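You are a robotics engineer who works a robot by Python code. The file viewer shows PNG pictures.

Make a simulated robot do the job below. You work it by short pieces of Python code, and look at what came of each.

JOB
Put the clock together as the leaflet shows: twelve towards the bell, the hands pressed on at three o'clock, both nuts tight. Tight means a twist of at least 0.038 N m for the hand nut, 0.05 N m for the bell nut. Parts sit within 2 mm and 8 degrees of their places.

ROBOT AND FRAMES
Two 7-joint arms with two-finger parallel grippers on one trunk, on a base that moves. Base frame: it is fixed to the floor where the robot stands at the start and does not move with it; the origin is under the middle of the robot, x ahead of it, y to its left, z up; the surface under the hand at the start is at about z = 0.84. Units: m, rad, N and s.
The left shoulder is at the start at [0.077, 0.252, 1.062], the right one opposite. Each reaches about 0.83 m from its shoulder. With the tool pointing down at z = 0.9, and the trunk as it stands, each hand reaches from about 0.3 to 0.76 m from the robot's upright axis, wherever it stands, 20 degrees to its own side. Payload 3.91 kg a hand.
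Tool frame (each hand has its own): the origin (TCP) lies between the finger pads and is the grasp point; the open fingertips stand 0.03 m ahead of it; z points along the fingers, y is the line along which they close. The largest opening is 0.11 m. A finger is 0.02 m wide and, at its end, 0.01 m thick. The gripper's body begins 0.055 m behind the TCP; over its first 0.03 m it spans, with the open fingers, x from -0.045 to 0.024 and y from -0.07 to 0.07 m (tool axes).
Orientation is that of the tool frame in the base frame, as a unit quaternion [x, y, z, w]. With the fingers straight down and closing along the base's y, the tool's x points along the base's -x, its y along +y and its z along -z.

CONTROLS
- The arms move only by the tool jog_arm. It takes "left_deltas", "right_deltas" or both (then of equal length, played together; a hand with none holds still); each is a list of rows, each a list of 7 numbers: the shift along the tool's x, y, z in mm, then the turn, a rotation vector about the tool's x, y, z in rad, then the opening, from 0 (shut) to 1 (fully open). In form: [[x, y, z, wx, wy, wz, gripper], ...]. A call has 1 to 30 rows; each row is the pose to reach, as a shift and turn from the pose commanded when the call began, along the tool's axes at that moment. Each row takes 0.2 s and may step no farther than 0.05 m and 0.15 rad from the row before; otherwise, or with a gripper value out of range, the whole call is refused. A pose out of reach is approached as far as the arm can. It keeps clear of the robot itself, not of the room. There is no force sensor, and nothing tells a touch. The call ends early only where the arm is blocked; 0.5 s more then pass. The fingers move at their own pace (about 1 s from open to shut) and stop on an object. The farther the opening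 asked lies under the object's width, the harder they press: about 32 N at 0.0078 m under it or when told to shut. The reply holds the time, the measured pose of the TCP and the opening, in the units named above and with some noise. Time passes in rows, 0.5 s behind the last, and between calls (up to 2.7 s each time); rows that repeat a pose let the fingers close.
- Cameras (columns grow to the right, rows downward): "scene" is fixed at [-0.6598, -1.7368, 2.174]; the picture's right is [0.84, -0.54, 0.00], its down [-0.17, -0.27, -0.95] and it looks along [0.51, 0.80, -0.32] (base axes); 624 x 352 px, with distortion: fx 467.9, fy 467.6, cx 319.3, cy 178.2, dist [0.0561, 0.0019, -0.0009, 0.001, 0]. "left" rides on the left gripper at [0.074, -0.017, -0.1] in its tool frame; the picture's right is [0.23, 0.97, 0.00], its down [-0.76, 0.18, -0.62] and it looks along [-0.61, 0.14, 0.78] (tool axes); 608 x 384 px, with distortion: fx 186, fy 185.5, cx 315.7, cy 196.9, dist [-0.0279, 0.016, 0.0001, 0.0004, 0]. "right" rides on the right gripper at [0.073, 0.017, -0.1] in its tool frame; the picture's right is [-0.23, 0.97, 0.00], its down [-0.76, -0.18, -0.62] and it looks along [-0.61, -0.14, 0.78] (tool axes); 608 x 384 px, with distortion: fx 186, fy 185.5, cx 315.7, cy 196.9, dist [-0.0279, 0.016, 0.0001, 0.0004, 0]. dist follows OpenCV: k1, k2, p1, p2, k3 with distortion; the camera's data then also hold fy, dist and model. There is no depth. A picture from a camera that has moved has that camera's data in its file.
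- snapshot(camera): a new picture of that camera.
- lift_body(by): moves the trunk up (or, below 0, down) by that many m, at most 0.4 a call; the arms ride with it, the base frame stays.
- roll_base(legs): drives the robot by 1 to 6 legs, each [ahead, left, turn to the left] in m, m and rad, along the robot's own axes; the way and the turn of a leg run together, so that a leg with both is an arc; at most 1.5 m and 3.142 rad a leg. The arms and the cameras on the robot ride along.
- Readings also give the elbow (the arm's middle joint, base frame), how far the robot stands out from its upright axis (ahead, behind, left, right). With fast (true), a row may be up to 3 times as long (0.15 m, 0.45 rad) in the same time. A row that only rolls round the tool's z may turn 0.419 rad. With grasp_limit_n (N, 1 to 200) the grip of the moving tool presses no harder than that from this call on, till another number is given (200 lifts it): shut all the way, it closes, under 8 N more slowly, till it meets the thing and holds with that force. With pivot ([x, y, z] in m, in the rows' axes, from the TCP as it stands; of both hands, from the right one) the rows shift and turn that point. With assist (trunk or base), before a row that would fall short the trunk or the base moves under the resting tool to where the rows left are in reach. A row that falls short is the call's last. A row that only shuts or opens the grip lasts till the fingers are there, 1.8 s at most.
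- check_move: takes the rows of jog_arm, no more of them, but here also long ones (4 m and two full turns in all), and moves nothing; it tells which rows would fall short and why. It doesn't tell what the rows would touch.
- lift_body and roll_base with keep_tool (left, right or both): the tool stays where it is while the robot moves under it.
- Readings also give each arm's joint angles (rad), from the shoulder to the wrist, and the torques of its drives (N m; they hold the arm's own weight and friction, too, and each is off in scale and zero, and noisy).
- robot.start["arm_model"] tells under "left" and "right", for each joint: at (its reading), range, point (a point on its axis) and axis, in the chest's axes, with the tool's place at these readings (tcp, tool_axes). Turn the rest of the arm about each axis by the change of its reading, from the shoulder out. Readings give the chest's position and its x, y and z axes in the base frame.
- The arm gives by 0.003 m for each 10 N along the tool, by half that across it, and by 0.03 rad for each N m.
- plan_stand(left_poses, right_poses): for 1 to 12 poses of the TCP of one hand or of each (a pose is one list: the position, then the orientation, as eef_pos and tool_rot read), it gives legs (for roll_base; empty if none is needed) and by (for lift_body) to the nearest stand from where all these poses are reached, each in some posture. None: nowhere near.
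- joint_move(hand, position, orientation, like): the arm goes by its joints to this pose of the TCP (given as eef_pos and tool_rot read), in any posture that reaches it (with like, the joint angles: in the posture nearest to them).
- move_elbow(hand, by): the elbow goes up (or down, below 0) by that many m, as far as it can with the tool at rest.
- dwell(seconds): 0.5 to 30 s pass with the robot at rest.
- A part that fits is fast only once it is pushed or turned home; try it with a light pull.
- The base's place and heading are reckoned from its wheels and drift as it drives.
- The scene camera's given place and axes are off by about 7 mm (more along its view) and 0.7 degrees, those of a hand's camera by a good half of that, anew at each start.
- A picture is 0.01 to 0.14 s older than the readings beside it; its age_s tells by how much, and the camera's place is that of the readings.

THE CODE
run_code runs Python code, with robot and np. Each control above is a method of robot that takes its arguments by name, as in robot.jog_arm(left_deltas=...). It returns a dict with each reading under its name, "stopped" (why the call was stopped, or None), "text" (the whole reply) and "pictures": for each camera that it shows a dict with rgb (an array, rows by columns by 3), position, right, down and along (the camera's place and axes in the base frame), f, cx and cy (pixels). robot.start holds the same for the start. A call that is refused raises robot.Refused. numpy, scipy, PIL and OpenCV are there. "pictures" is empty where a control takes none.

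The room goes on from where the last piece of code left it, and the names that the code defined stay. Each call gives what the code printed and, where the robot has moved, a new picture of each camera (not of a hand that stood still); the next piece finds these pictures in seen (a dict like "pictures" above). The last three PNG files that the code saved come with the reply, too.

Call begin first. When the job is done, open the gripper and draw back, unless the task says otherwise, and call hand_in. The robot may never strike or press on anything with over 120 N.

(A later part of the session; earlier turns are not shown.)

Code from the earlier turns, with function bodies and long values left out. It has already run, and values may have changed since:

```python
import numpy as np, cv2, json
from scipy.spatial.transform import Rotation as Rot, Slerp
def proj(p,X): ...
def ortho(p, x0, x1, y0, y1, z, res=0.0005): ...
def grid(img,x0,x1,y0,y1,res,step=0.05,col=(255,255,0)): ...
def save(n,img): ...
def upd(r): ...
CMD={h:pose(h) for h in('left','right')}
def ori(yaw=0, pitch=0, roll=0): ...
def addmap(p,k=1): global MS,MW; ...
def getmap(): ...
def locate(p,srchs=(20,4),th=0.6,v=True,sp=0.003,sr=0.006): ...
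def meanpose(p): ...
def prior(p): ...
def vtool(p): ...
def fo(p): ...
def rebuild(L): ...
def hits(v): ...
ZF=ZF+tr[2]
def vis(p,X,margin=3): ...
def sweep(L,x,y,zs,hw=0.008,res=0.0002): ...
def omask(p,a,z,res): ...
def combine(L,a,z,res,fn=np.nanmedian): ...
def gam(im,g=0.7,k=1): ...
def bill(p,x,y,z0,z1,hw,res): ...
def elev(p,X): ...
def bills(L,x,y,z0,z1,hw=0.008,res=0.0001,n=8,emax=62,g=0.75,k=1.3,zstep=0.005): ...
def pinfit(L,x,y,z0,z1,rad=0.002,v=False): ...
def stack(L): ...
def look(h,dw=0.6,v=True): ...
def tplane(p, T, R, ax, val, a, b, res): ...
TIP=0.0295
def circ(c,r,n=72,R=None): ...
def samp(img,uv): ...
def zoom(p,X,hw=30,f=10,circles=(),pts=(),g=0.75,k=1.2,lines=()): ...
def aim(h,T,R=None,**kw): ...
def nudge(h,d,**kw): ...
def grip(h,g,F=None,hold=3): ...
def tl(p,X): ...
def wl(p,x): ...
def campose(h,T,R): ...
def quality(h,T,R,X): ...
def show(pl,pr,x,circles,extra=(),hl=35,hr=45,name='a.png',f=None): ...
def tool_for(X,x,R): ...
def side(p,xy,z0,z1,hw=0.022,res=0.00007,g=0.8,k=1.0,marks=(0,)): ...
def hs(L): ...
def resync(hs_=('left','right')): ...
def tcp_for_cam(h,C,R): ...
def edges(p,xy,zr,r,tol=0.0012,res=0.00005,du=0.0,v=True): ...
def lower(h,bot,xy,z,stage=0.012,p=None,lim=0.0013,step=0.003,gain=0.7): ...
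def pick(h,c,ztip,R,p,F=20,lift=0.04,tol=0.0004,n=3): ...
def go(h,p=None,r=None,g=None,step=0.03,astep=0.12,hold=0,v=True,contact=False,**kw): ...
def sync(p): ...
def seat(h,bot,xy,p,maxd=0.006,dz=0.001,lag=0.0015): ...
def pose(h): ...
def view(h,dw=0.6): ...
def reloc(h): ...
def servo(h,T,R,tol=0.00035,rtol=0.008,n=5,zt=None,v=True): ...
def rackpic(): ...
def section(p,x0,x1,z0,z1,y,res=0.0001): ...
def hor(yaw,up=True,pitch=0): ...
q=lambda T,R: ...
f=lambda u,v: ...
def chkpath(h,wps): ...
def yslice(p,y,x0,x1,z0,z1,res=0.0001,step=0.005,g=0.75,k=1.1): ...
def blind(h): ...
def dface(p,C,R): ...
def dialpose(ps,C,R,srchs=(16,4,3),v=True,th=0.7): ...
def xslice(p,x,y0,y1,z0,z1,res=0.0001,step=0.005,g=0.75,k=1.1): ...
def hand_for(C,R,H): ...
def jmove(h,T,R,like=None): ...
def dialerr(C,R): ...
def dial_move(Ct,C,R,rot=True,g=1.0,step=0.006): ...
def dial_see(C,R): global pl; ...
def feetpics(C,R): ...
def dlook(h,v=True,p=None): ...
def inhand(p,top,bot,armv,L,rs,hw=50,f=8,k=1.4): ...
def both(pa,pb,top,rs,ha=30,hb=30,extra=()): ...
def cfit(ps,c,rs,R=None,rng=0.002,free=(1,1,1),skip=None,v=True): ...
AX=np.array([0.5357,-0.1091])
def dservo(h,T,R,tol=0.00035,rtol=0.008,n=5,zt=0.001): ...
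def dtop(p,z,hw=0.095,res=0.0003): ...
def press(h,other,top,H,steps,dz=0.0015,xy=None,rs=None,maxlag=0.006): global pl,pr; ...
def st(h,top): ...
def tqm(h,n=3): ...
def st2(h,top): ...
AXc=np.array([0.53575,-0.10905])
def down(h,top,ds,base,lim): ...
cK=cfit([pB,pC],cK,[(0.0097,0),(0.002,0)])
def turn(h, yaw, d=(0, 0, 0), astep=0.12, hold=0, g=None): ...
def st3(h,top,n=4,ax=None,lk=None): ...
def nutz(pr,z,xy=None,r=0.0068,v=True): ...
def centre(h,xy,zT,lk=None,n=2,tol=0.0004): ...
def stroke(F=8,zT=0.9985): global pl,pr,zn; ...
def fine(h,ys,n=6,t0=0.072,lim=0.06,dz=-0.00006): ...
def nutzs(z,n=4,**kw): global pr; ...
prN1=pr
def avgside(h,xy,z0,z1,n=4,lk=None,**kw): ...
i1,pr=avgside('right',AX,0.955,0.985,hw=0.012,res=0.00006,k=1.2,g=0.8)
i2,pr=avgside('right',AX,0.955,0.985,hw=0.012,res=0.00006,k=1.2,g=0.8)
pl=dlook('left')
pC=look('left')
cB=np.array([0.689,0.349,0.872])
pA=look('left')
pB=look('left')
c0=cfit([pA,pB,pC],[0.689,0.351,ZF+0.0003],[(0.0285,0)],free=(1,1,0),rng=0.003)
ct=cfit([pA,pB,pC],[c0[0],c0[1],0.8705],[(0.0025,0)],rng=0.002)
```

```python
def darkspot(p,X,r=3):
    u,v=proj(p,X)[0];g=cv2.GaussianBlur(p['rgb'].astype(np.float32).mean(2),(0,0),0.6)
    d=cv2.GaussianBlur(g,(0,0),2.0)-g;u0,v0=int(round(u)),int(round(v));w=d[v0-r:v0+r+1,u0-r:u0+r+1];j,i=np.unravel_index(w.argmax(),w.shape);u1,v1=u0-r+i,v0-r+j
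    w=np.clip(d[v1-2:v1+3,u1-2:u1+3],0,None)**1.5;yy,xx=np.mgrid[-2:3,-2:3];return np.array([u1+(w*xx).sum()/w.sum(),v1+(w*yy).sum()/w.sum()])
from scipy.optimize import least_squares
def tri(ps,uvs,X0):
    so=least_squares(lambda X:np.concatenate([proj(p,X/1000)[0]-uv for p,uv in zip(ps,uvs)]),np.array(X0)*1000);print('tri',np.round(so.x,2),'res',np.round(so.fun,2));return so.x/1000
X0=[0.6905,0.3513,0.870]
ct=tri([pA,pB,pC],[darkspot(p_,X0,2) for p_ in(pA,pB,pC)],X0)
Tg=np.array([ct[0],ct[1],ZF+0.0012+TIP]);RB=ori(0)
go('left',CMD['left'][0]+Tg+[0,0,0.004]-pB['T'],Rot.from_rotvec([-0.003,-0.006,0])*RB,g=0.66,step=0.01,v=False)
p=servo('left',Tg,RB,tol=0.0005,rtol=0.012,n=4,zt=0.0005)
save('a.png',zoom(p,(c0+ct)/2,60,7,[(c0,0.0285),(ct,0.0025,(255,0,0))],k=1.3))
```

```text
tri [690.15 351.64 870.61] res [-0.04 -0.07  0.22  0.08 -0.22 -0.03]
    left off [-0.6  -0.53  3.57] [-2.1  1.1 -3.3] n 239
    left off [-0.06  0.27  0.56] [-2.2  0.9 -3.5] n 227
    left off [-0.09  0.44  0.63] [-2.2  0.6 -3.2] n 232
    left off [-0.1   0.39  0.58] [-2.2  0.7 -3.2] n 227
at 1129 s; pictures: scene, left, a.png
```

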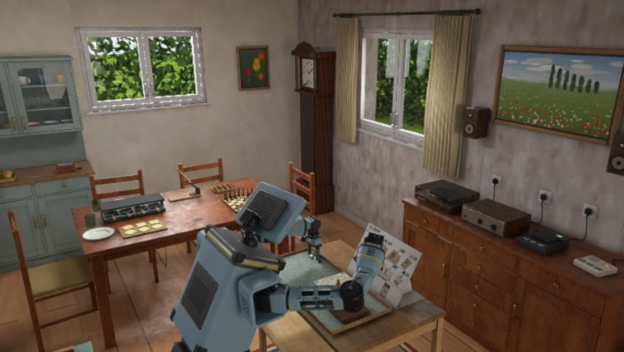

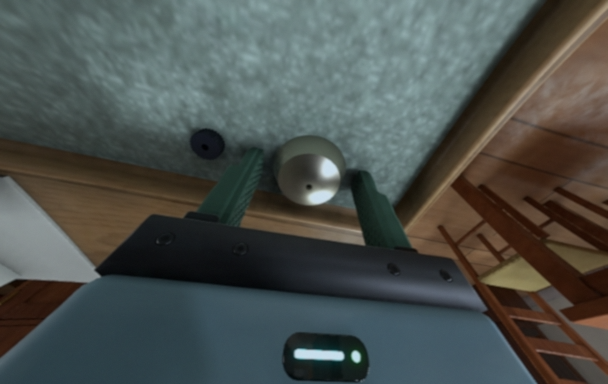

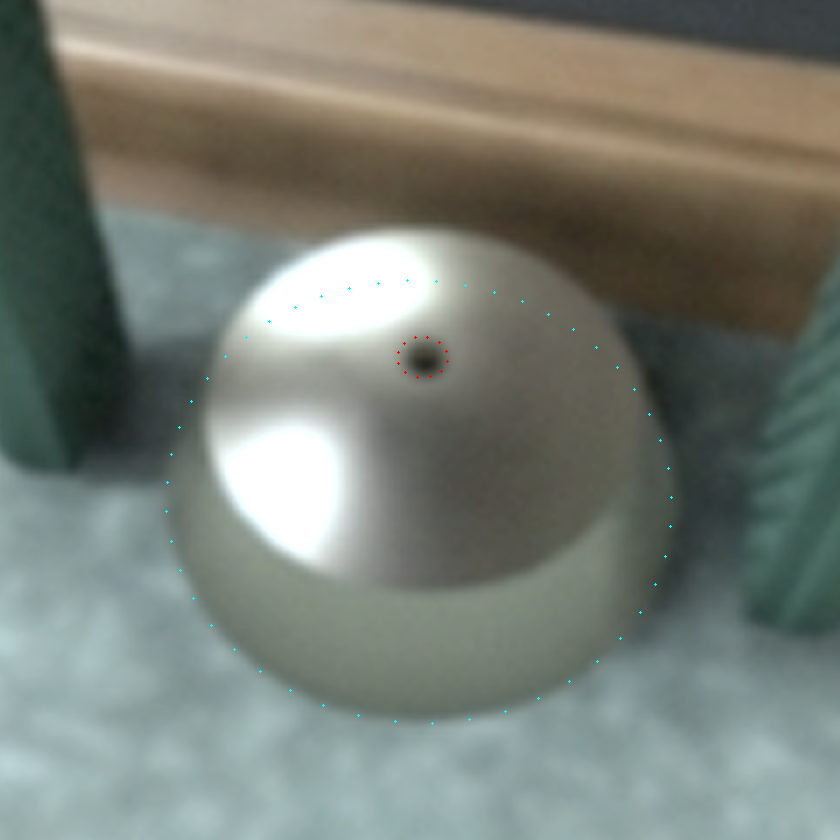

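```python
nudge('left',[0,-0.0002,-0.0007],step=0.001,v=False)
p=look('left')
grip('left',0,18,hold=4)
pg=look('left')
top=tl(pg,ct);print(top*1000)
nudge('left',[0,0,0.006],step=0.002,v=False)
ph=look('left');robot.dwell(seconds=3);ph2=look('left')
for p_ in(pg,ph,ph2): print(darkspot(p_,wl(p_,top)),proj(p_,wl(p_,top)))
save('a.png',hs([zoom(p_,wl(p_,top+[0,0,0.012]),55,4,[(wl(p_,top+[0,0,0.0238]),0.0285),(wl(p_,top),0.0025,(255,0,0))],k=1.3) for p_ in(pg,ph,ph2)]))
```

```text
left seen T [690.05 351.97 877.08] vs cmd [ 2.73 -0.74  2.86] mrad [ 0.7  7.3 -3.4] n 231 sd [0.11 0.05 0.04] w 0.0723
left width 0.0565
left seen T [690.05 351.86 877.09] vs cmd [ 2.72 -0.86  2.87] mrad [ 0.7  6.6 -3.6] n 229 sd [0.1  0.04 0.04] w 0.0565
[-0.1045 -0.2004  6.4776]
left seen T [689.88 351.55 883.36] vs cmd [ 2.56 -1.16  3.15] mrad [ 1.3  6.3 -1.6] n 251 sd [0.11 0.04 0.04] w 0.0529
left seen T [689.88 351.51 883.38] vs cmd [ 2.56 -1.2   3.16] mrad [ 1.3  5.9 -2.1] n 246 sd [0.1  0.04 0.04] w 0.0529
[309.2906 187.5159] [[309.0614 187.7687]]
[309.8857 183.8143] [[309.0614 187.7687]]
[309.882  183.8198] [[309.0614 187.7687]]
at 1138 s; pictures: scene, left, a.png
```

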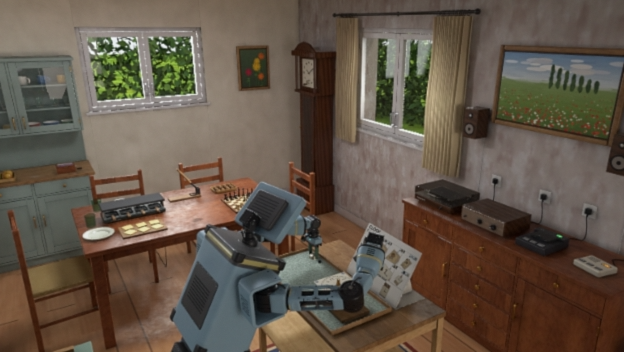

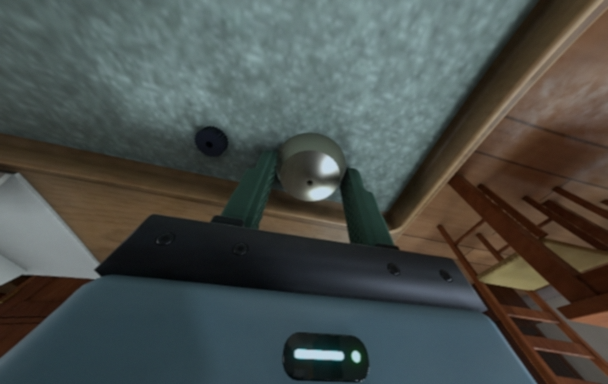

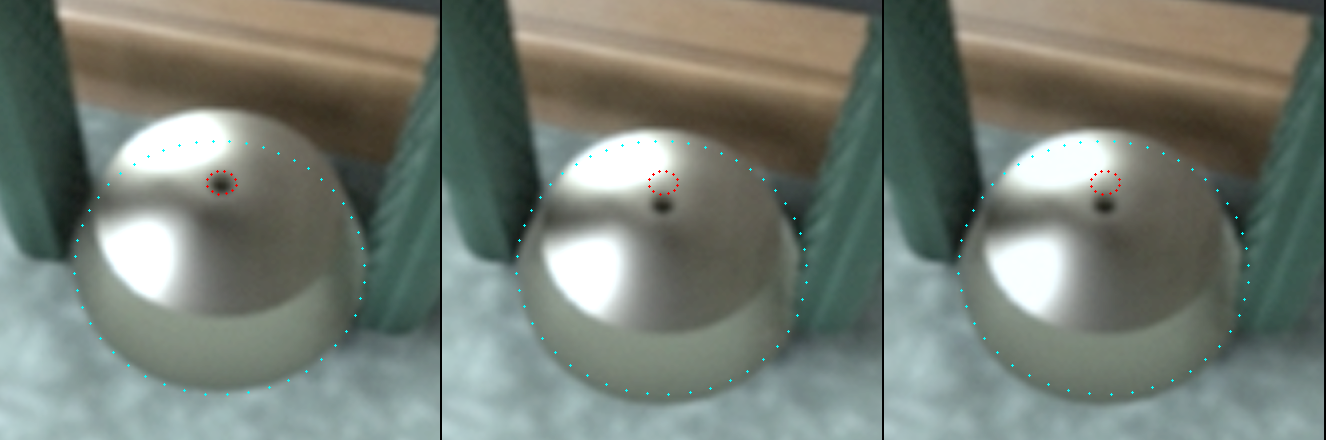

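```python
def holez(p,xy,z0):
    uv=darkspot(p,[xy[0],xy[1],z0],4);so=least_squares(lambda q:proj(p,[xy[0],xy[1]+q[1]/1000,q[0]/1000])[0]-uv,[z0*1000,0]);return np.round(so.x,2)
for p_ in(pg,ph,ph2): print(holez(p_,ct,0.872))
nudge('left',[0,0,0.003],step=0.001,v=False)
ph3=look('left');print(holez(ph3,ct,0.873))
save('a.png',hs([zoom(p_,(c0+ct)/2,55,6,[(c0,0.0285),(ct,0.0025,(255,0,0))],k=1.3) for p_ in(ph2,ph3)]))
```

```text
[870.26   0.15]
[869.87   0.04]
[869.88   0.  ]
left seen T [689.85 351.14 887.09] vs cmd [ 2.52 -1.58  3.88] mrad [ 1.8  6.8 -3.7] n 258 sd [0.11 0.05 0.04] w 0.0501
[869.96  -0.39]
at 1140 s; pictures: scene, left, a.png
```

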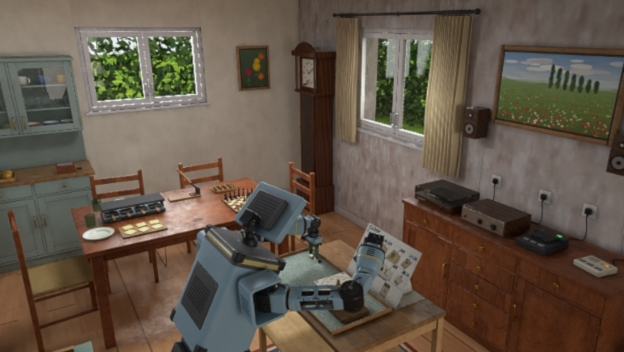

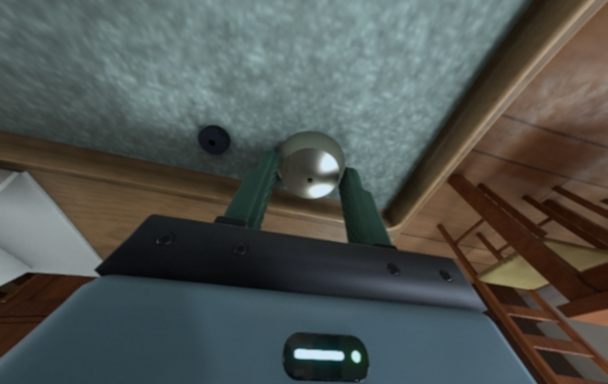

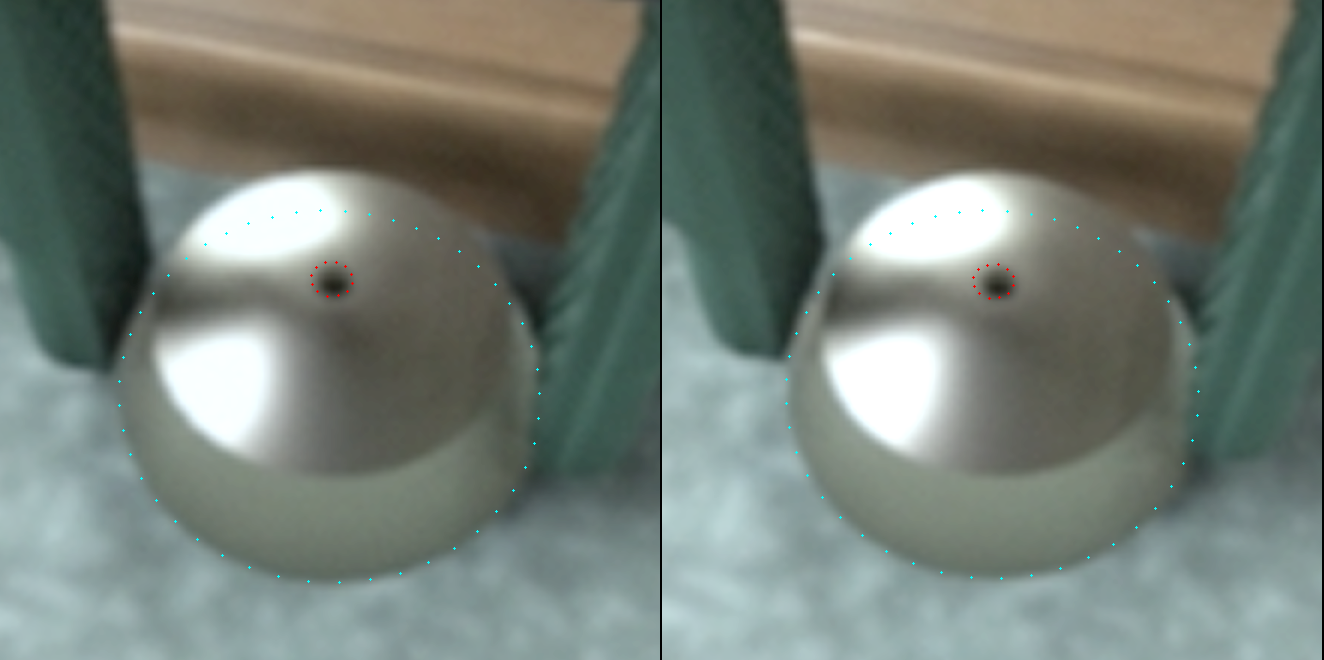

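```python
grip('left',0.56,hold=2)
def stf(h):
    p=look(h,v=False);print('tip above felt %.2f'%((p['T'][2]-TIP-ZF)*1000),'xy',np.round((p['T'][:2]-ct[:2])*1000,2),'vs cmd',np.round((p['T']-CMD[h][0])*1000,2),'mrad',np.round((p['R']*ori(0).inv()).as_rotvec()*1000,1),'tq',np.round(tqm(h,2)[:6],1),'w',p['w']);return p
nudge('left',[0.0002,0.0002,-0.008],step=0.002,v=False);p=stf('left')
for k in range(7):
    nudge('left',[0,0,-0.0007],step=0.0007,v=False,contact=True);p=stf('left')
    if (p['T']-CMD['left'][0])[2]>0.0043: break
```

```text
left width 0.061
tip above felt 2.00 xy [-0.58 -0.19] vs cmd [ 2.04 -1.46  3.13] mrad [-1.2 -0.5 -3.6] tq [20.   1.2  2.8  1.2 -0.1  0. ] w 0.061
tip above felt 1.02 xy [-0.58 -0.15] vs cmd [ 2.05 -1.42  2.85] mrad [-1.3 -0.2 -3.7] tq [19.9  1.3  2.6  1.3 -0.1 -0. ] w 0.061
tip above felt 0.60 xy [-0.21  0.6 ] vs cmd [ 2.41 -0.67  3.13] mrad [-0.1  0.4 -3.3] tq [19.3  1.2  2.4  1.1 -0.1  0.2] w 0.061
tip above felt 0.59 xy [-0.24  0.57] vs cmd [ 2.38 -0.7   3.83] mrad [ 0.1 -0.3 -3.5] tq [18.5  1.   2.2  1.  -0.  -0. ] w 0.061
tip above felt 0.58 xy [-0.26  0.57] vs cmd [ 2.36 -0.7   4.51] mrad [ 0.1 -0.6 -3.6] tq [17.7  0.9  2.   1.  -0.  -0.1] w 0.061
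at 1151 s; pictures: scene, left
```

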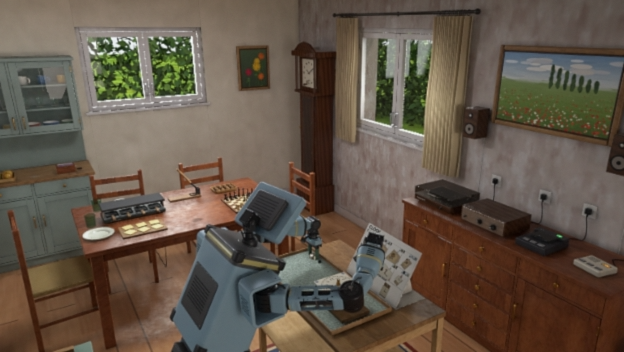

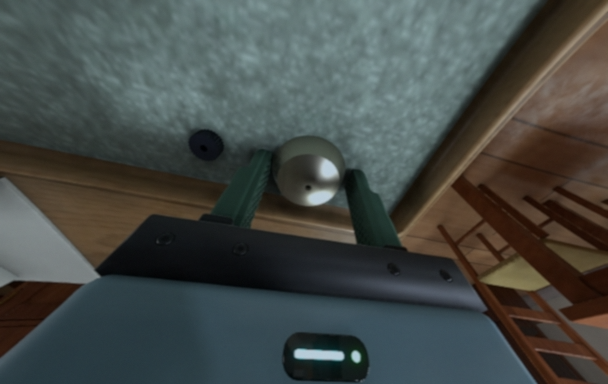

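```python
def wm(h,n=4): return np.mean([upd(robot.dwell(seconds=0.5))[h+'_gripper_width'] for _ in range(n)])*1000
def stb(h='left'):
    p=look(h,v=False);print('tip %.2f'%((p['T'][2]-TIP-ZF)*1000-0.59),'xy',np.round((p['T'][:2]-ct[:2])*1000,2),'lag %.2f'%((p['T']-CMD[h][0])[2]*1000),'w %.2f'%wm(h,3),'hole',holez(p,ct,0.8705+max(0,p['T'][2]-0.877)*0.5));return p
grip('left',0,6,hold=5);p=stb()
for d in (1.5,0.8,0.8,0.8,0.8,1.5):
    nudge('left',[0,0,d/1000],step=0.0005,v=False,contact=True);p=stb()
```

```text
left width 0.0566
tip 0.01 xy [-0.39  0.29] lag 4.54 w 56.60 hole [870.24   0.57]
tip 0.14 xy [-0.94 -0.24] lag 3.16 w 56.60 hole [869.58   0.22]
tip 0.16 xy [-0.95 -0.46] lag 2.39 w 56.60 hole [869.3   -0.27]
tip 0.91 xy [-0.92 -0.41] lag 2.33 w 56.60 hole [870.34   0.21]
tip 1.55 xy [-0.3   0.42] lag 2.17 w 56.40 hole [871.73   1.4 ]
tip 2.25 xy [-0.32  0.59] lag 2.07 w 56.30 hole [872.4    1.66]
tip 3.99 xy [-0.81 -0.22] lag 2.31 w 56.30 hole [873.5    0.96]
at 1172 s; pictures: scene, left
```

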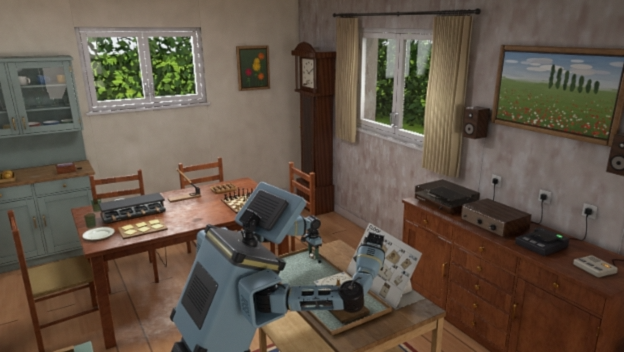

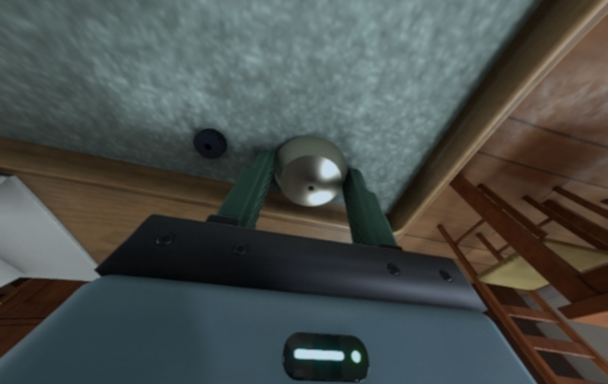

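```python
def inh(h='left'):
    p=view(h);uv=darkspot(p,proj_hint(p),5);return p,uv
def holeuv(p,uv0=(310,187.5),r=5):
    g=cv2.GaussianBlur(p['rgb'].astype(np.float32).mean(2),(0,0),0.6)
    d=cv2.GaussianBlur(g,(0,0),2.0)-g;u0,v0=int(round(uv0[0])),int(round(uv0[1]));w=d[v0-r:v0+r+1,u0-r:u0+r+1];j,i=np.unravel_index(w.argmax(),w.shape);u1,v1=u0-r+i,v0-r+j
    w=np.clip(d[v1-2:v1+3,u1-2:u1+3],0,None)**1.5;yy,xx=np.mgrid[-2:3,-2:3];return np.array([u1+(w*xx).sum()/w.sum(),v1+(w*yy).sum()/w.sum()])
def chkb(tag=''):
    p=view('left');print(tag,'hole px',np.round(holeuv(p),2),'w',p['w']);return p
chkb('start');upd(robot.dwell(seconds=20));chkb('after 20 s')
nudge('left',[-0.015,0,0],step=0.005,v=False);chkb('x')
nudge('left',[0,0.01,0],step=0.005,v=False);chkb('y')
nudge('left',[-0.02,-0.01,0],step=0.015,v=False);chkb('fast')
p=look('left')
save('a.png',zoom(p,wl(p,top+[0,0,0.012]),55,8,[(wl(p,top+[0,0,0.0238]),0.0285),(wl(p,top),0.0025,(255,0,0))],k=1.3))
```

```text
start hole px [310.79 188.14] w 0.0563
after 20 s hole px [310.81 188.1 ] w 0.0563
x hole px [308.24 189.57] w 0.054
y hole px [308.26 189.51] w 0.054
fast hole px [308.22 189.5 ] w 0.054
left seen T [654.64 351.15 881.95] vs cmd [ 2.11 -1.76  3.34] mrad [ 2.5  7.7 -3.1] n 255 sd [0.07 0.05 0.04] w 0.054
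at 1198 s; pictures: scene, left, a.png
```

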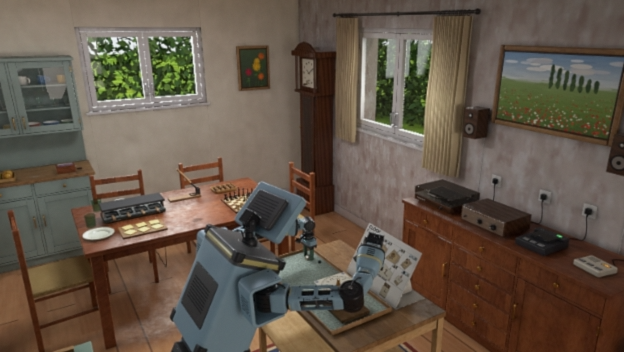

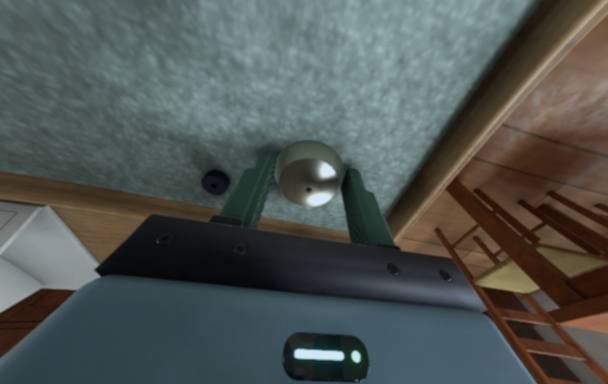

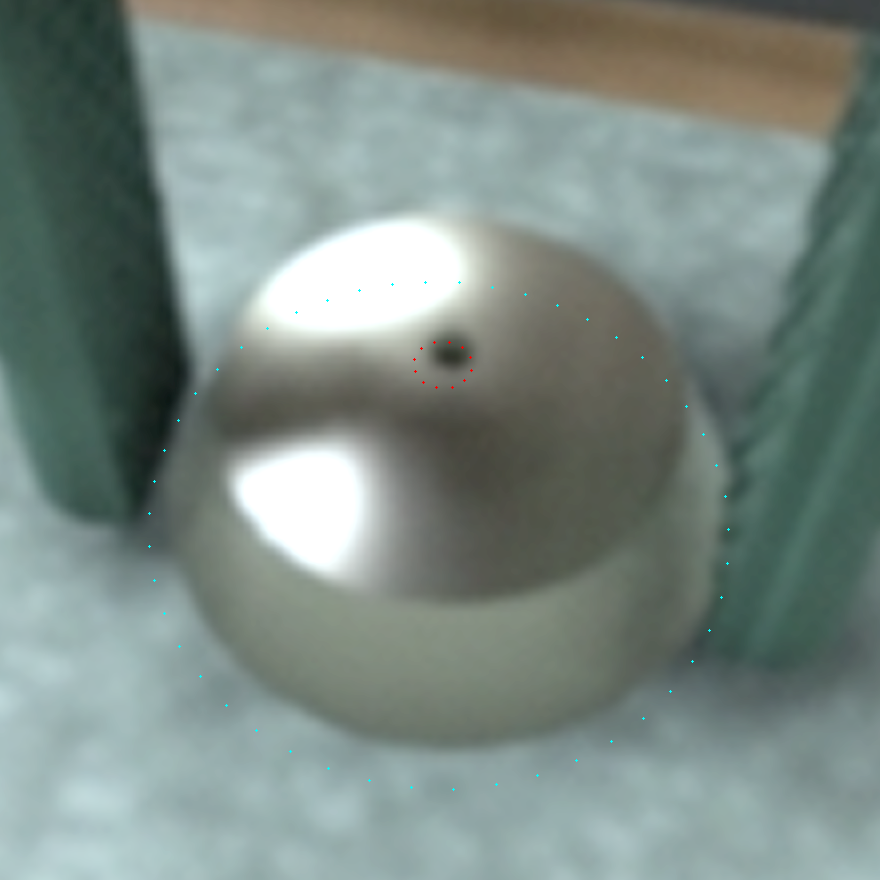

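```python
grip('left',0.6,hold=2)
def bellxy(p,xy,z=0.8704):
    uv=darkspot(p,[xy[0],xy[1],z],5);so=least_squares(lambda q:proj(p,[q[0]/1000,q[1]/1000,z])[0]-uv,np.array(xy[:2])*1000);print('bell at',np.round(so.x,2));return np.array([*so.x/1000,z])
p=look('left');ct=bellxy(p,[0.6575,0.351])
Tg=np.array([ct[0],ct[1],ZF+0.0025+TIP]);nudge('left',Tg-p['T'],step=0.002,v=False)
grip('left',0,6,hold=5)
p=look('left');ct=bellxy(p,ct)
nudge('left',[0.6425-ct[0],0,0],step=0.004,v=False)
nudge('left',[0,0.2773-ct[1],0],step=0.005,v=False)
grip('left',0.58,hold=2)
p=look('left');ct=bellxy(p,[0.6425,0.2773])
a=(0.60,0.72,0.21,0.35)
save('a.png',grid(gam(ortho(p,*a,0.8564,0.0002),0.8,1.2),*a,0.0002,0.02))
```

```text
left width 0.0657
left seen T [654.63 351.2  882.95] vs cmd [ 2.1  -1.71  4.33] mrad [ 2.6  7.7 -3.1] n 263 sd [0.07 0.04 0.04] w 0.0657
bell at [659.81 351.33]
left width 0.0564
left seen T [659.92 351.47 877.74] vs cmd [ 2.2  -1.56  3.23] mrad [ 2.3  7.8 -3. ] n 240 sd [0.07 0.05 0.03] w 0.0564
bell at [659.62 351.38]
left width 0.0639
left seen T [642.55 278.14 877.02] vs cmd [ 1.95 -0.82  2.5 ] mrad [ 5.2  4.6 -2.1] n 349 sd [0.05 0.03 0.02] w 0.0637
bell at [642.38 278.08]
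at 1210 s; pictures: scene, left, a.png
```

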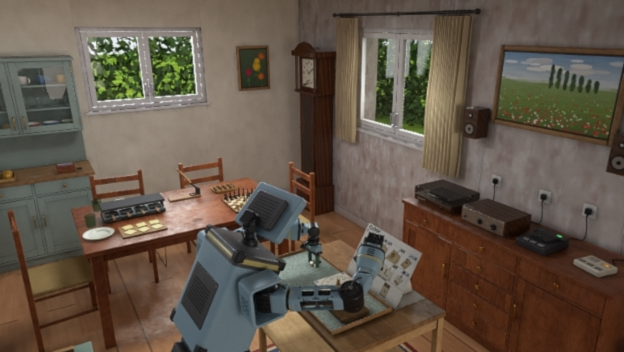

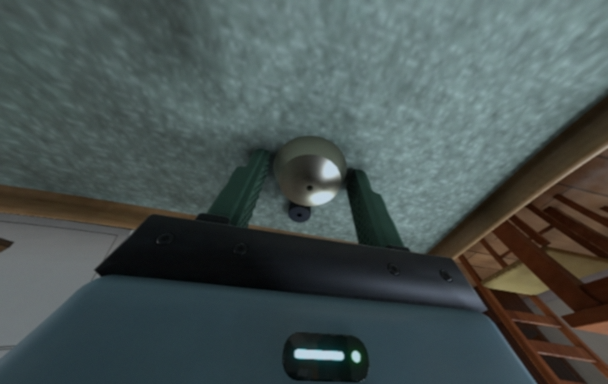

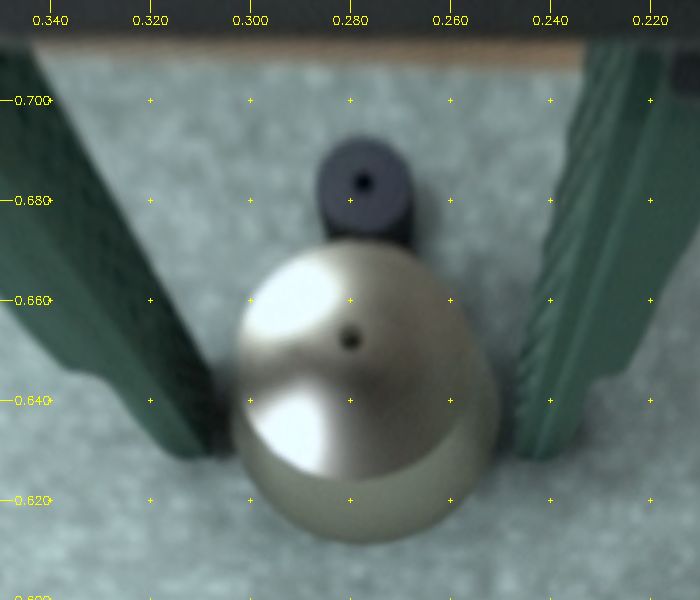

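```python
def touchfelt(h='left',lag=0.0012):
    p=look(h,v=False);gap=p['T'][2]-TIP-ZF-0.00059;e=ct[:2]-p['T'][:2]
    if gap<0.001: nudge(h,[0,0,0.002],step=0.001,v=False,contact=True);p=look(h,v=False);gap=p['T'][2]-TIP-ZF-0.00059;e=ct[:2]-p['T'][:2]
    er=(ori(0)*p['R'].inv()).as_rotvec()
    go(h,CMD[h][0]+[e[0]*0.8,e[1]*0.8,-gap-lag],Rot.from_rotvec([er[0]*0.7,er[1]*0.7,0])*CMD[h][1],step=0.001,v=False,contact=True)
    return stf(h)
def trial(F,H=0.003,step=0.0003):
    global ct
    touchfelt();grip('left',0,F,hold=9);chkb('gripped')
    nudge('left',[0,0,0.0012+H],step=step,v=False,contact=True);p=chkb('lifted');q=stb()
    return q
def putback(H=0.003):
    global ct
    p=look('left',v=False);gap=p['T'][2]-TIP-ZF-0.00059
    nudge('left',[0,0,-gap+0.0003],step=0.001,v=False,contact=True);grip('left',0.56,hold=2);p=look('left',v=False);ct=bellxy(p,ct)
for F in (4,10,32):
    print('--- F',F);trial(F);putback()
```

```text
--- F 4
tip above felt 0.58 xy [-0.25 -0.73] vs cmd [ 1.73 -1.56  3.81] mrad [ 0.4 -1.  -2.4] tq [17.6  1.6  4.6  0.7 -0.4  0. ] w 0.0639
left width 0.0567
gripped hole px [309.18 187.77] w 0.0567
lifted hole px [309.23 187.76] w 0.0567
tip 2.98 xy [ 0.01 -0.25] lag 2.61 w 56.70 hole [873.57  -0.35]
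left width 0.0618
bell at [642.56 277.77]
--- F 10
tip above felt 0.57 xy [-0.45 -0.69] vs cmd [ 1.66 -1.78  3.59] mrad [ 0.3 -0.8 -2. ] tq [17.2  0.9  4.7  1.   0.  -0. ] w 0.0618
left width 0.0566
gripped hole px [309.16 188.39] w 0.0566
lifted hole px [309.17 188.47] w 0.0566
tip 3.63 xy [ 0.29 -0.31] lag 3.03 w 56.60 hole [875.43  -0.51]
left width 0.0615
bell at [643.46 277.59]
--- F 32
tip above felt 0.57 xy [-0.74  0.19] vs cmd [ 1.74 -1.03  2.94] mrad [ 0.3 -0.4 -2. ] tq [17.8  1.1  4.9  1.2 -0.   0. ] w 0.0615
left width 0.0558
gripped hole px [309.2  188.47] w 0.0558
lifted hole px [309.27 185.19] w 0.0537
tip 4.07 xy [-0.84  0.18] lag 2.83 w 53.70 hole [870.37   0.21]
left width 0.0613
bell at [643.86 277.55]
at 1259 s; pictures: scene
```

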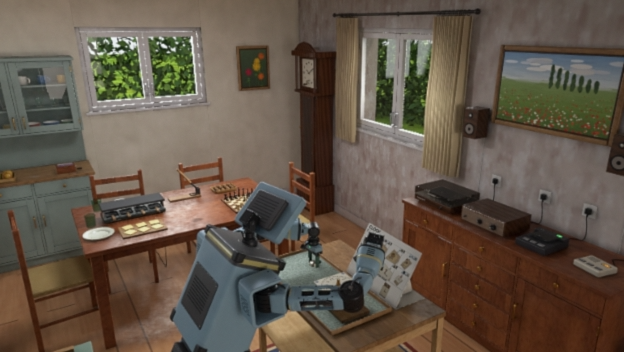

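```python
nudge('left',[0,0,0.002],step=0.001,v=False)
q=trial(6,H=0.003)
p=chkb();uvref=holeuv(p)
if p['w']>0.0563:
    nudge('left',[0,0,0.0112-(q['T'][2]-TIP-ZF-0.00059)],step=0.0004,v=False);p=chkb('up');q=stf('left')
    if p['w']>0.0563:
        nudge('left',[0.008,0,0],step=0.0004,v=False);p=chkb('over');q=stf('left')
save('a.png',zoom(q,wl(q,top+[0,0,0.012]),55,8,[(wl(q,top+[0,0,0.0238]),0.0285),(wl(q,top),0.0025,(255,0,0)),(cK,0.0097,(0,255,0))],k=1.3))
```

```text
tip above felt 0.60 xy [-0.67 -0.04] vs cmd [ 1.46 -1.52  3.84] mrad [ 0.4 -3.2 -1.8] tq [17.   1.   4.9  1.2  0.  -0.1] w 0.0613
left width 0.0568
gripped hole px [309.19 188.38] w 0.0568
lifted hole px [309.21 187.13] w 0.056
tip 2.43 xy [-0.23  0.79] lag 2.06 w 56.00 hole [871.89   0.71]
 hole px [309.2  187.15] w 0.056
at 1272 s; pictures: scene, left, a.png
```

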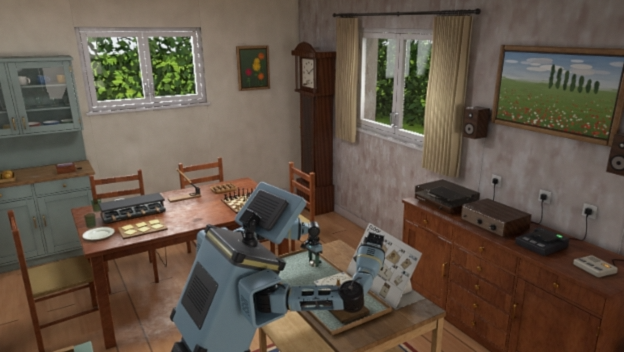

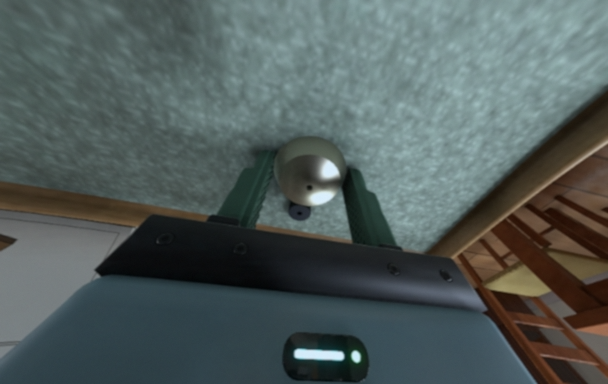

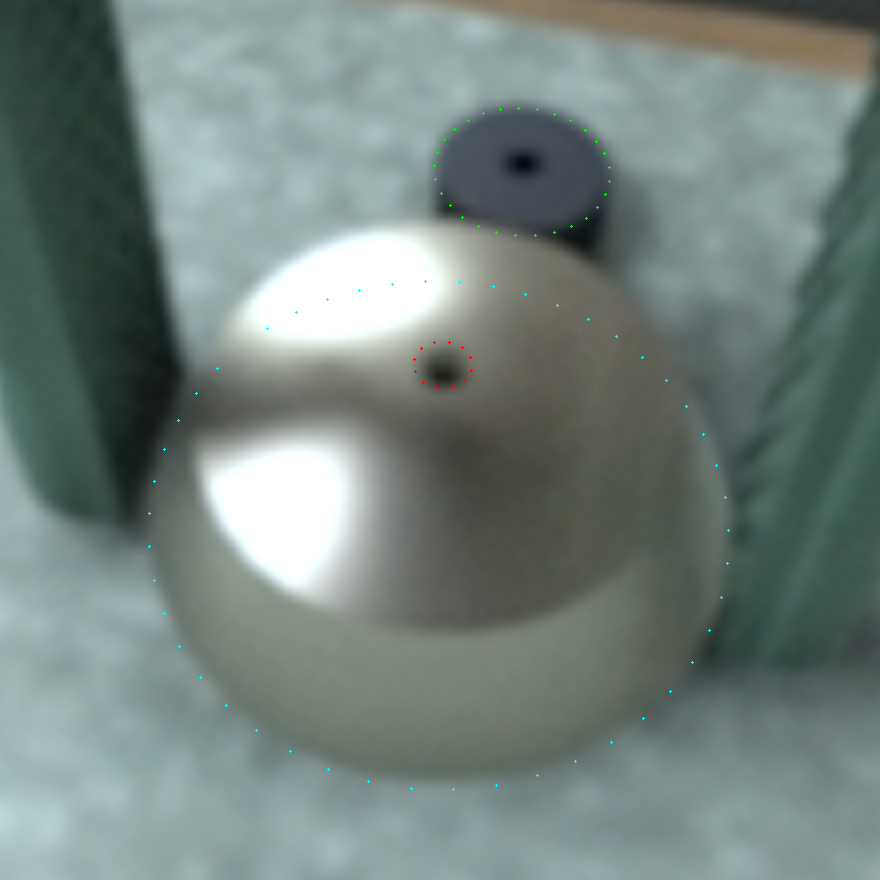

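```python
def trial2(F):
    touchfelt(lag=0.0016);grip('left',0,F,hold=9);a=chkb('gripped')
    nudge('left',[0,0,0.0016+0.003],step=0.0003,v=False,contact=True);b=chkb('lifted')
    return np.linalg.norm(holeuv(a)-holeuv(b))<0.2 and a['w']-b['w']<0.00015,b
for k in range(4):
    putback();nudge('left',[0,0,0.0015],step=0.001,v=False)
    ok,b=trial2(4)
    if ok: break
if ok:
    q=stf('left')
    nudge('left',[0,0,0.0112-(q['T'][2]-TIP-ZF-0.00059)],step=0.0004,v=False);p=chkb('up');q=stf('left')
    if np.linalg.norm(holeuv(p)-holeuv(b))<0.3:
        nudge('left',[0.008,0,0],step=0.0004,v=False);p=chkb('over');q=stf('left')
    save('a.png',zoom(q,wl(q,top+[0,0,0.012]),55,8,[(wl(q,top+[0,0,0.0238]),0.0285),(wl(q,top),0.0025,(255,0,0)),(cK,0.0097,(0,255,0))],k=1.3))
```

```text
left width 0.0617
bell at [645.03 277.79]
tip above felt 0.56 xy [-0.72 -0.45] vs cmd [ 2.32 -1.6   4.56] mrad [ 0.3  2.9 -2.4] tq [16.9  0.9  4.5  0.8 -0.1  0.2] w 0.0617
left width 0.0568
gripped hole px [309.07 188.6 ] w 0.0568
lifted hole px [309.12 188.61] w 0.0568
tip above felt 2.81 xy [-0.57  0.62] vs cmd [ 2.47 -0.53  2.21] mrad [ 0.3  2.  -2.6] tq [19.   1.   5.3  1.1 -0.1  0. ] w 0.0568
up hole px [309.78 189.9 ] w 0.0568
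tip above felt 11.73 xy [-0.58 -0.67] vs cmd [ 2.46 -1.82  2.15] mrad [ 0.3  2.5 -2.7] tq [19.1  1.   5.4  0.8 -0.1 -0. ] w 0.0568
at 1295 s; pictures: scene, left, a.png
```

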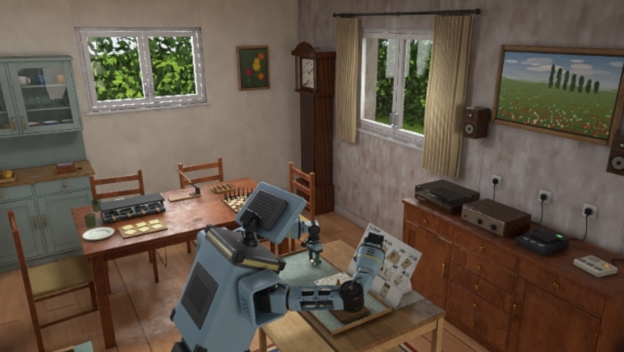

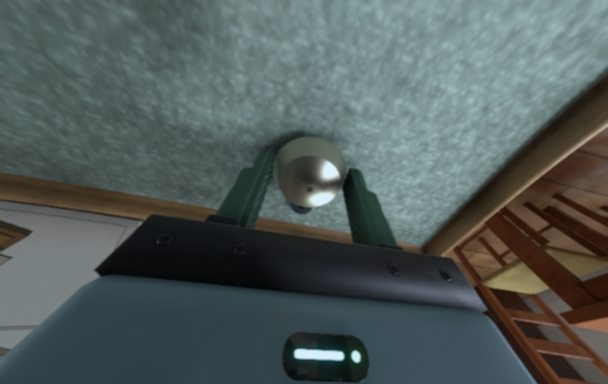

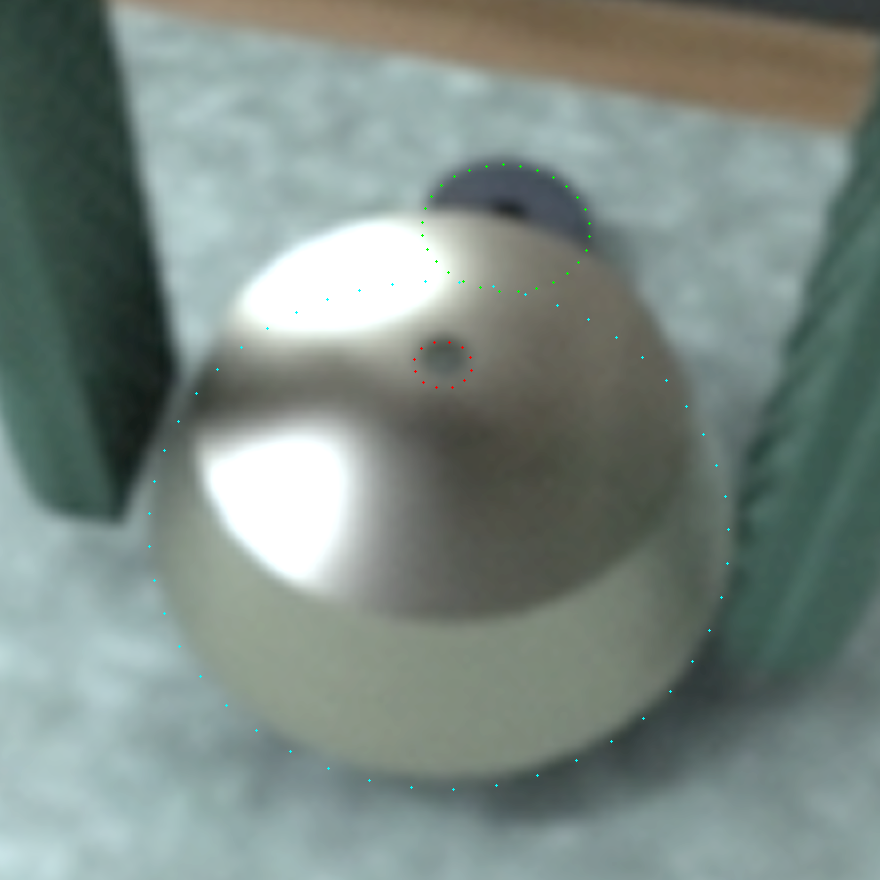

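```python
nudge('left',[0.0068,0.0003,0],step=0.0004,v=False);p=chkb('over');q=stf('left')
if p['w']>0.0563:
    gap=q['T'][2]-TIP-ZF-0.00059
    nudge('left',[0,0,-(gap-0.0097)],step=0.0004,v=False,contact=True)
    Q=Rot.from_euler('y',-9.5,degrees=True);arm=np.array([-0.0275,0,0.030])
    go('left',CMD['left'][0]+Q.apply(arm)-arm,Q*CMD['left'][1],step=0.0005,astep=0.012,v=False,contact=True)
    p=chkb('tilted');q=stf('left');q1=q
    grip('left',0.57,hold=3);q=stf('left')
    save('a.png',hs([zoom(q_,wl(q_,top+[0,0,0.012]),55,6,[(cK,0.0097,(0,255,0))],pts=[wl(q_,top)],k=1.3) for q_ in(q1,q)]))
```

```text
over hole px [309.13 188.75] w 0.0568
tip above felt 11.57 xy [ 6.73 -0.08] vs cmd [ 2.97 -1.53  1.99] mrad [ 0.5  1.9 -2.6] tq [19.2  0.9  5.2  1.2 -0.1  0. ] w 0.0568
tilted hole px [309.22 185.64] w 0.0555
tip above felt 7.67 xy [ 1.33 -0.32] vs cmd [ 2.15 -1.77  4.32] mrad [  -2.2 -166.4   -2.5] tq [15.7  0.8  4.9  1.2  0.   0. ] w 0.0555
left width 0.0626
tip above felt 5.77 xy [ 1.34 -0.44] vs cmd [ 2.15 -1.89  2.43] mrad [  -2.4 -166.7   -2.6] tq [17.6  1.3  5.8  1.  -0.2  0.2] w 0.0626
at 1310 s; pictures: scene, left, a.png
```

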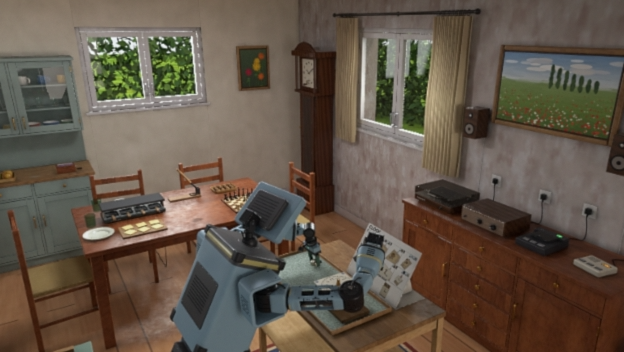

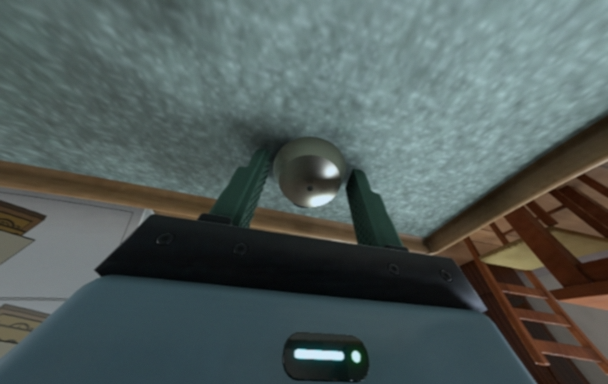

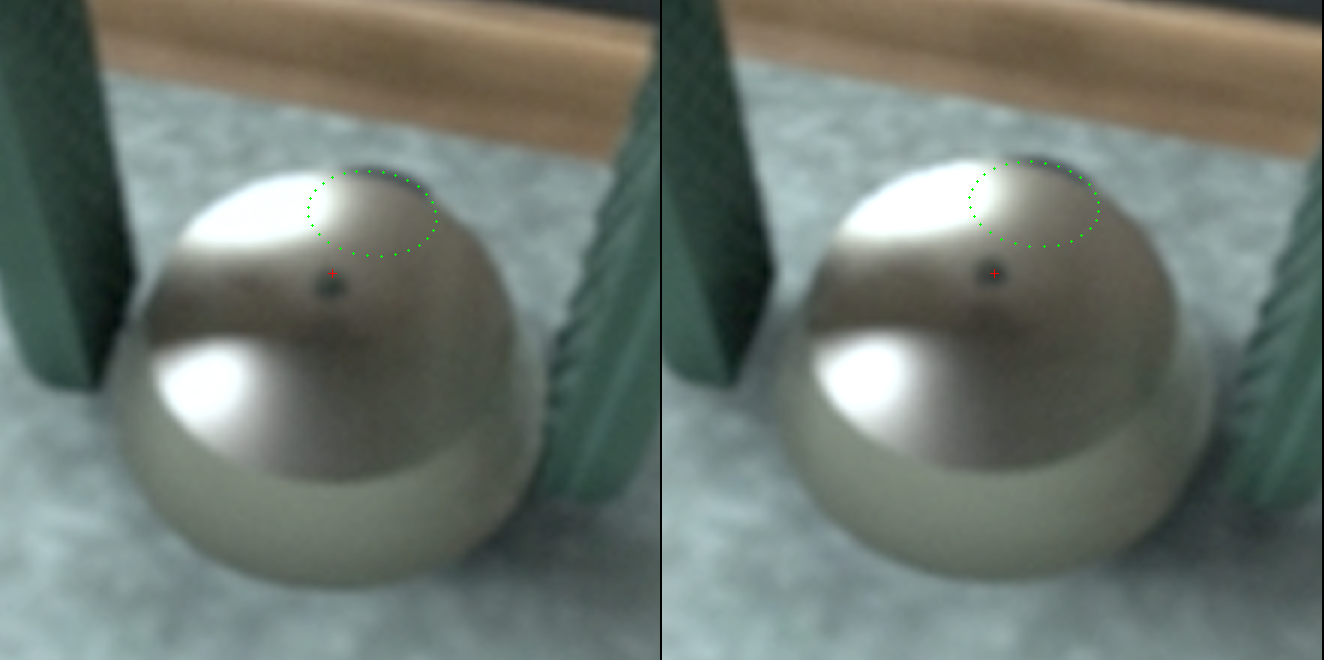

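```python
zt=q['R'].apply([0,0,1])
nudge('left',zt*0.0034+[0,0.0003,0],step=0.0008,v=False,contact=True);q=stf('left')
grip('left',0,20,hold=5);a=chkb('gripped')
nudge('left',[0,0,0.006],step=0.0008,v=False,contact=True);b=chkb('lifted');q=stf('left')
if a['w']-b['w']<0.0003:
    Q=ori(0)*q['R'].inv();arm=-q['R'].apply([0,0,0.027])
    go('left',CMD['left'][0]+Q.apply(arm)-arm+[-0.012,0,0.005],Q*CMD['left'][1],step=0.001,astep=0.02,v=False);chkb('level')
    nudge('left',[-0.015,0,-0.006],step=0.005,v=False);chkb('x')
    nudge('left',[0,0.02,0],step=0.02,v=False);chkb('y fast')
    nudge('left',[-0.02,-0.02,0],step=0.03,v=False);chkb('fast');q=stf('left')
save('a.png',zoom(q,wl(q,top+[0,0,0.012]),55,8,[(cK,0.0097,(0,255,0))],pts=[wl(q,top)],k=1.3))
```

```text
tip above felt 3.21 xy [1.91 0.37] vs cmd [ 2.16 -1.37  3.22] mrad [  -2.5 -166.6   -2.7] tq [17.8  1.5  5.9  0.9 -0.2  0.2] w 0.0626
left width 0.0562
gripped hole px [309.31 190.01] w 0.0562
lifted hole px [309.33 189.53] w 0.0562
tip above felt 7.54 xy [1.63 0.24] vs cmd [ 1.88 -1.5   1.55] mrad [  -2.5 -166.4   -2.5] tq [18.4  1.4  6.   1.  -0.2  0.2] w 0.0562
level hole px [310.71 191.48] w 0.0562
x hole px [310.   190.78] w 0.0562
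y fast hole px [310.41 190.98] w 0.0562
fast hole px [310.4  190.85] w 0.0562
tip above felt 8.32 xy [-41.35   1.86] vs cmd [1.43 0.19 2.95] mrad [3.6 1.4 5.2] tq [17.5  1.4  6.   1.  -0.1 -0. ] w 0.0562
at 1328 s; pictures: scene, left, a.png
```

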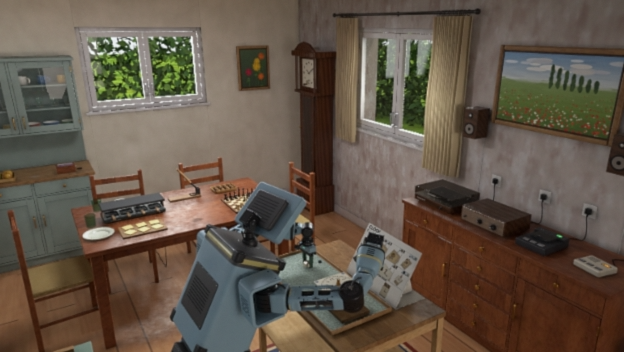

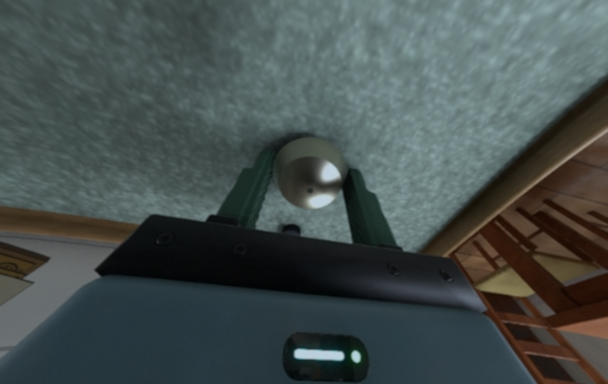

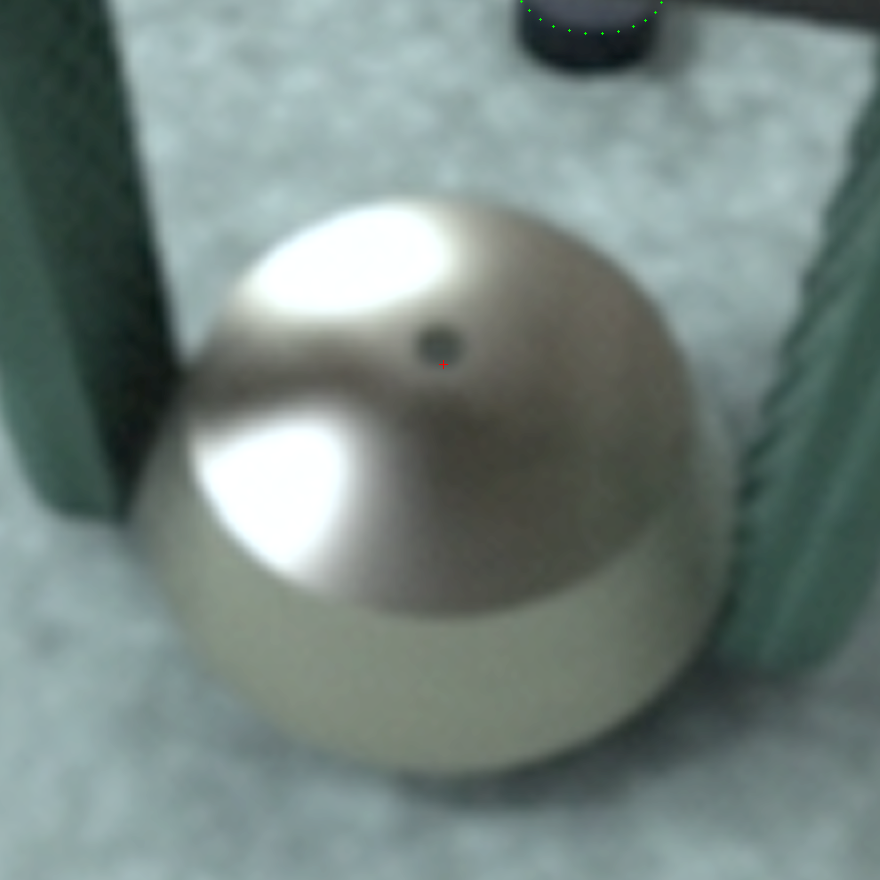

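```python
nudge('left',[0,0,0.05],step=0.008,v=False)
go('left',[0.56,0.20,1.05],ori(-40),step=0.015,astep=0.06,v=False);chkb('high')
r=upd(robot.roll_base(legs=[[0,-0.135,0]]));print(r['text'][-600:])
reloc('left');chkb('rolled')
print(pose('left')[0],pose('right')[0])
```

```text
high hole px [310.96 191.97] w 0.0562
 0.02]
left_elbow: [0.3434, 0.2767, 1.1752]
right_eef_pos: [0.5614, -0.4328, 1.0789]
right_tool_rot: [-0.09, 0.992, 0.086, -0.008]
right_gripper_width: 0.0051
right_joint angles: [2.068, 0.773, -1.216, 1.44, -1.442, 1.861, -2.601]
right_joint torques: [19.62, 0.03, 8.02, 0.03, -0.02, 0.1, -0.07]
right_elbow: [0.3267, -0.6186, 1.1593]
trunk travel left (down, up): [-0.401, 0.114]
robot x, y, heading: [0.0024, -0.1523, 0.001]
stands out: [0.618, 0.291, 0.503, 0.539]
chest position: [0.0472, -0.1546, 1.1471]
chest axes: [[0.8931, 0.0031, -0.4498], [-0.004, 1.0, -0.0011], [0.4498, 0.0028, 0.8931]]
loc n 1409 med px 0.04 d [ 0.2  1.1  0.7 -2.3 -2.5 -0.8] sd [0.09 0.04 0.02 0.14 0.29 0.03]
shift at tool [0.366  0.8012 0.9262] yaw mrad -0.8393519817895495 n 1409
rolled hole px [310.26 191.91] w 0.0562
[0.5615 0.0648 1.0507] [ 0.5596 -0.432   1.0799]
at 1337 s; pictures: scene, right, left
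```

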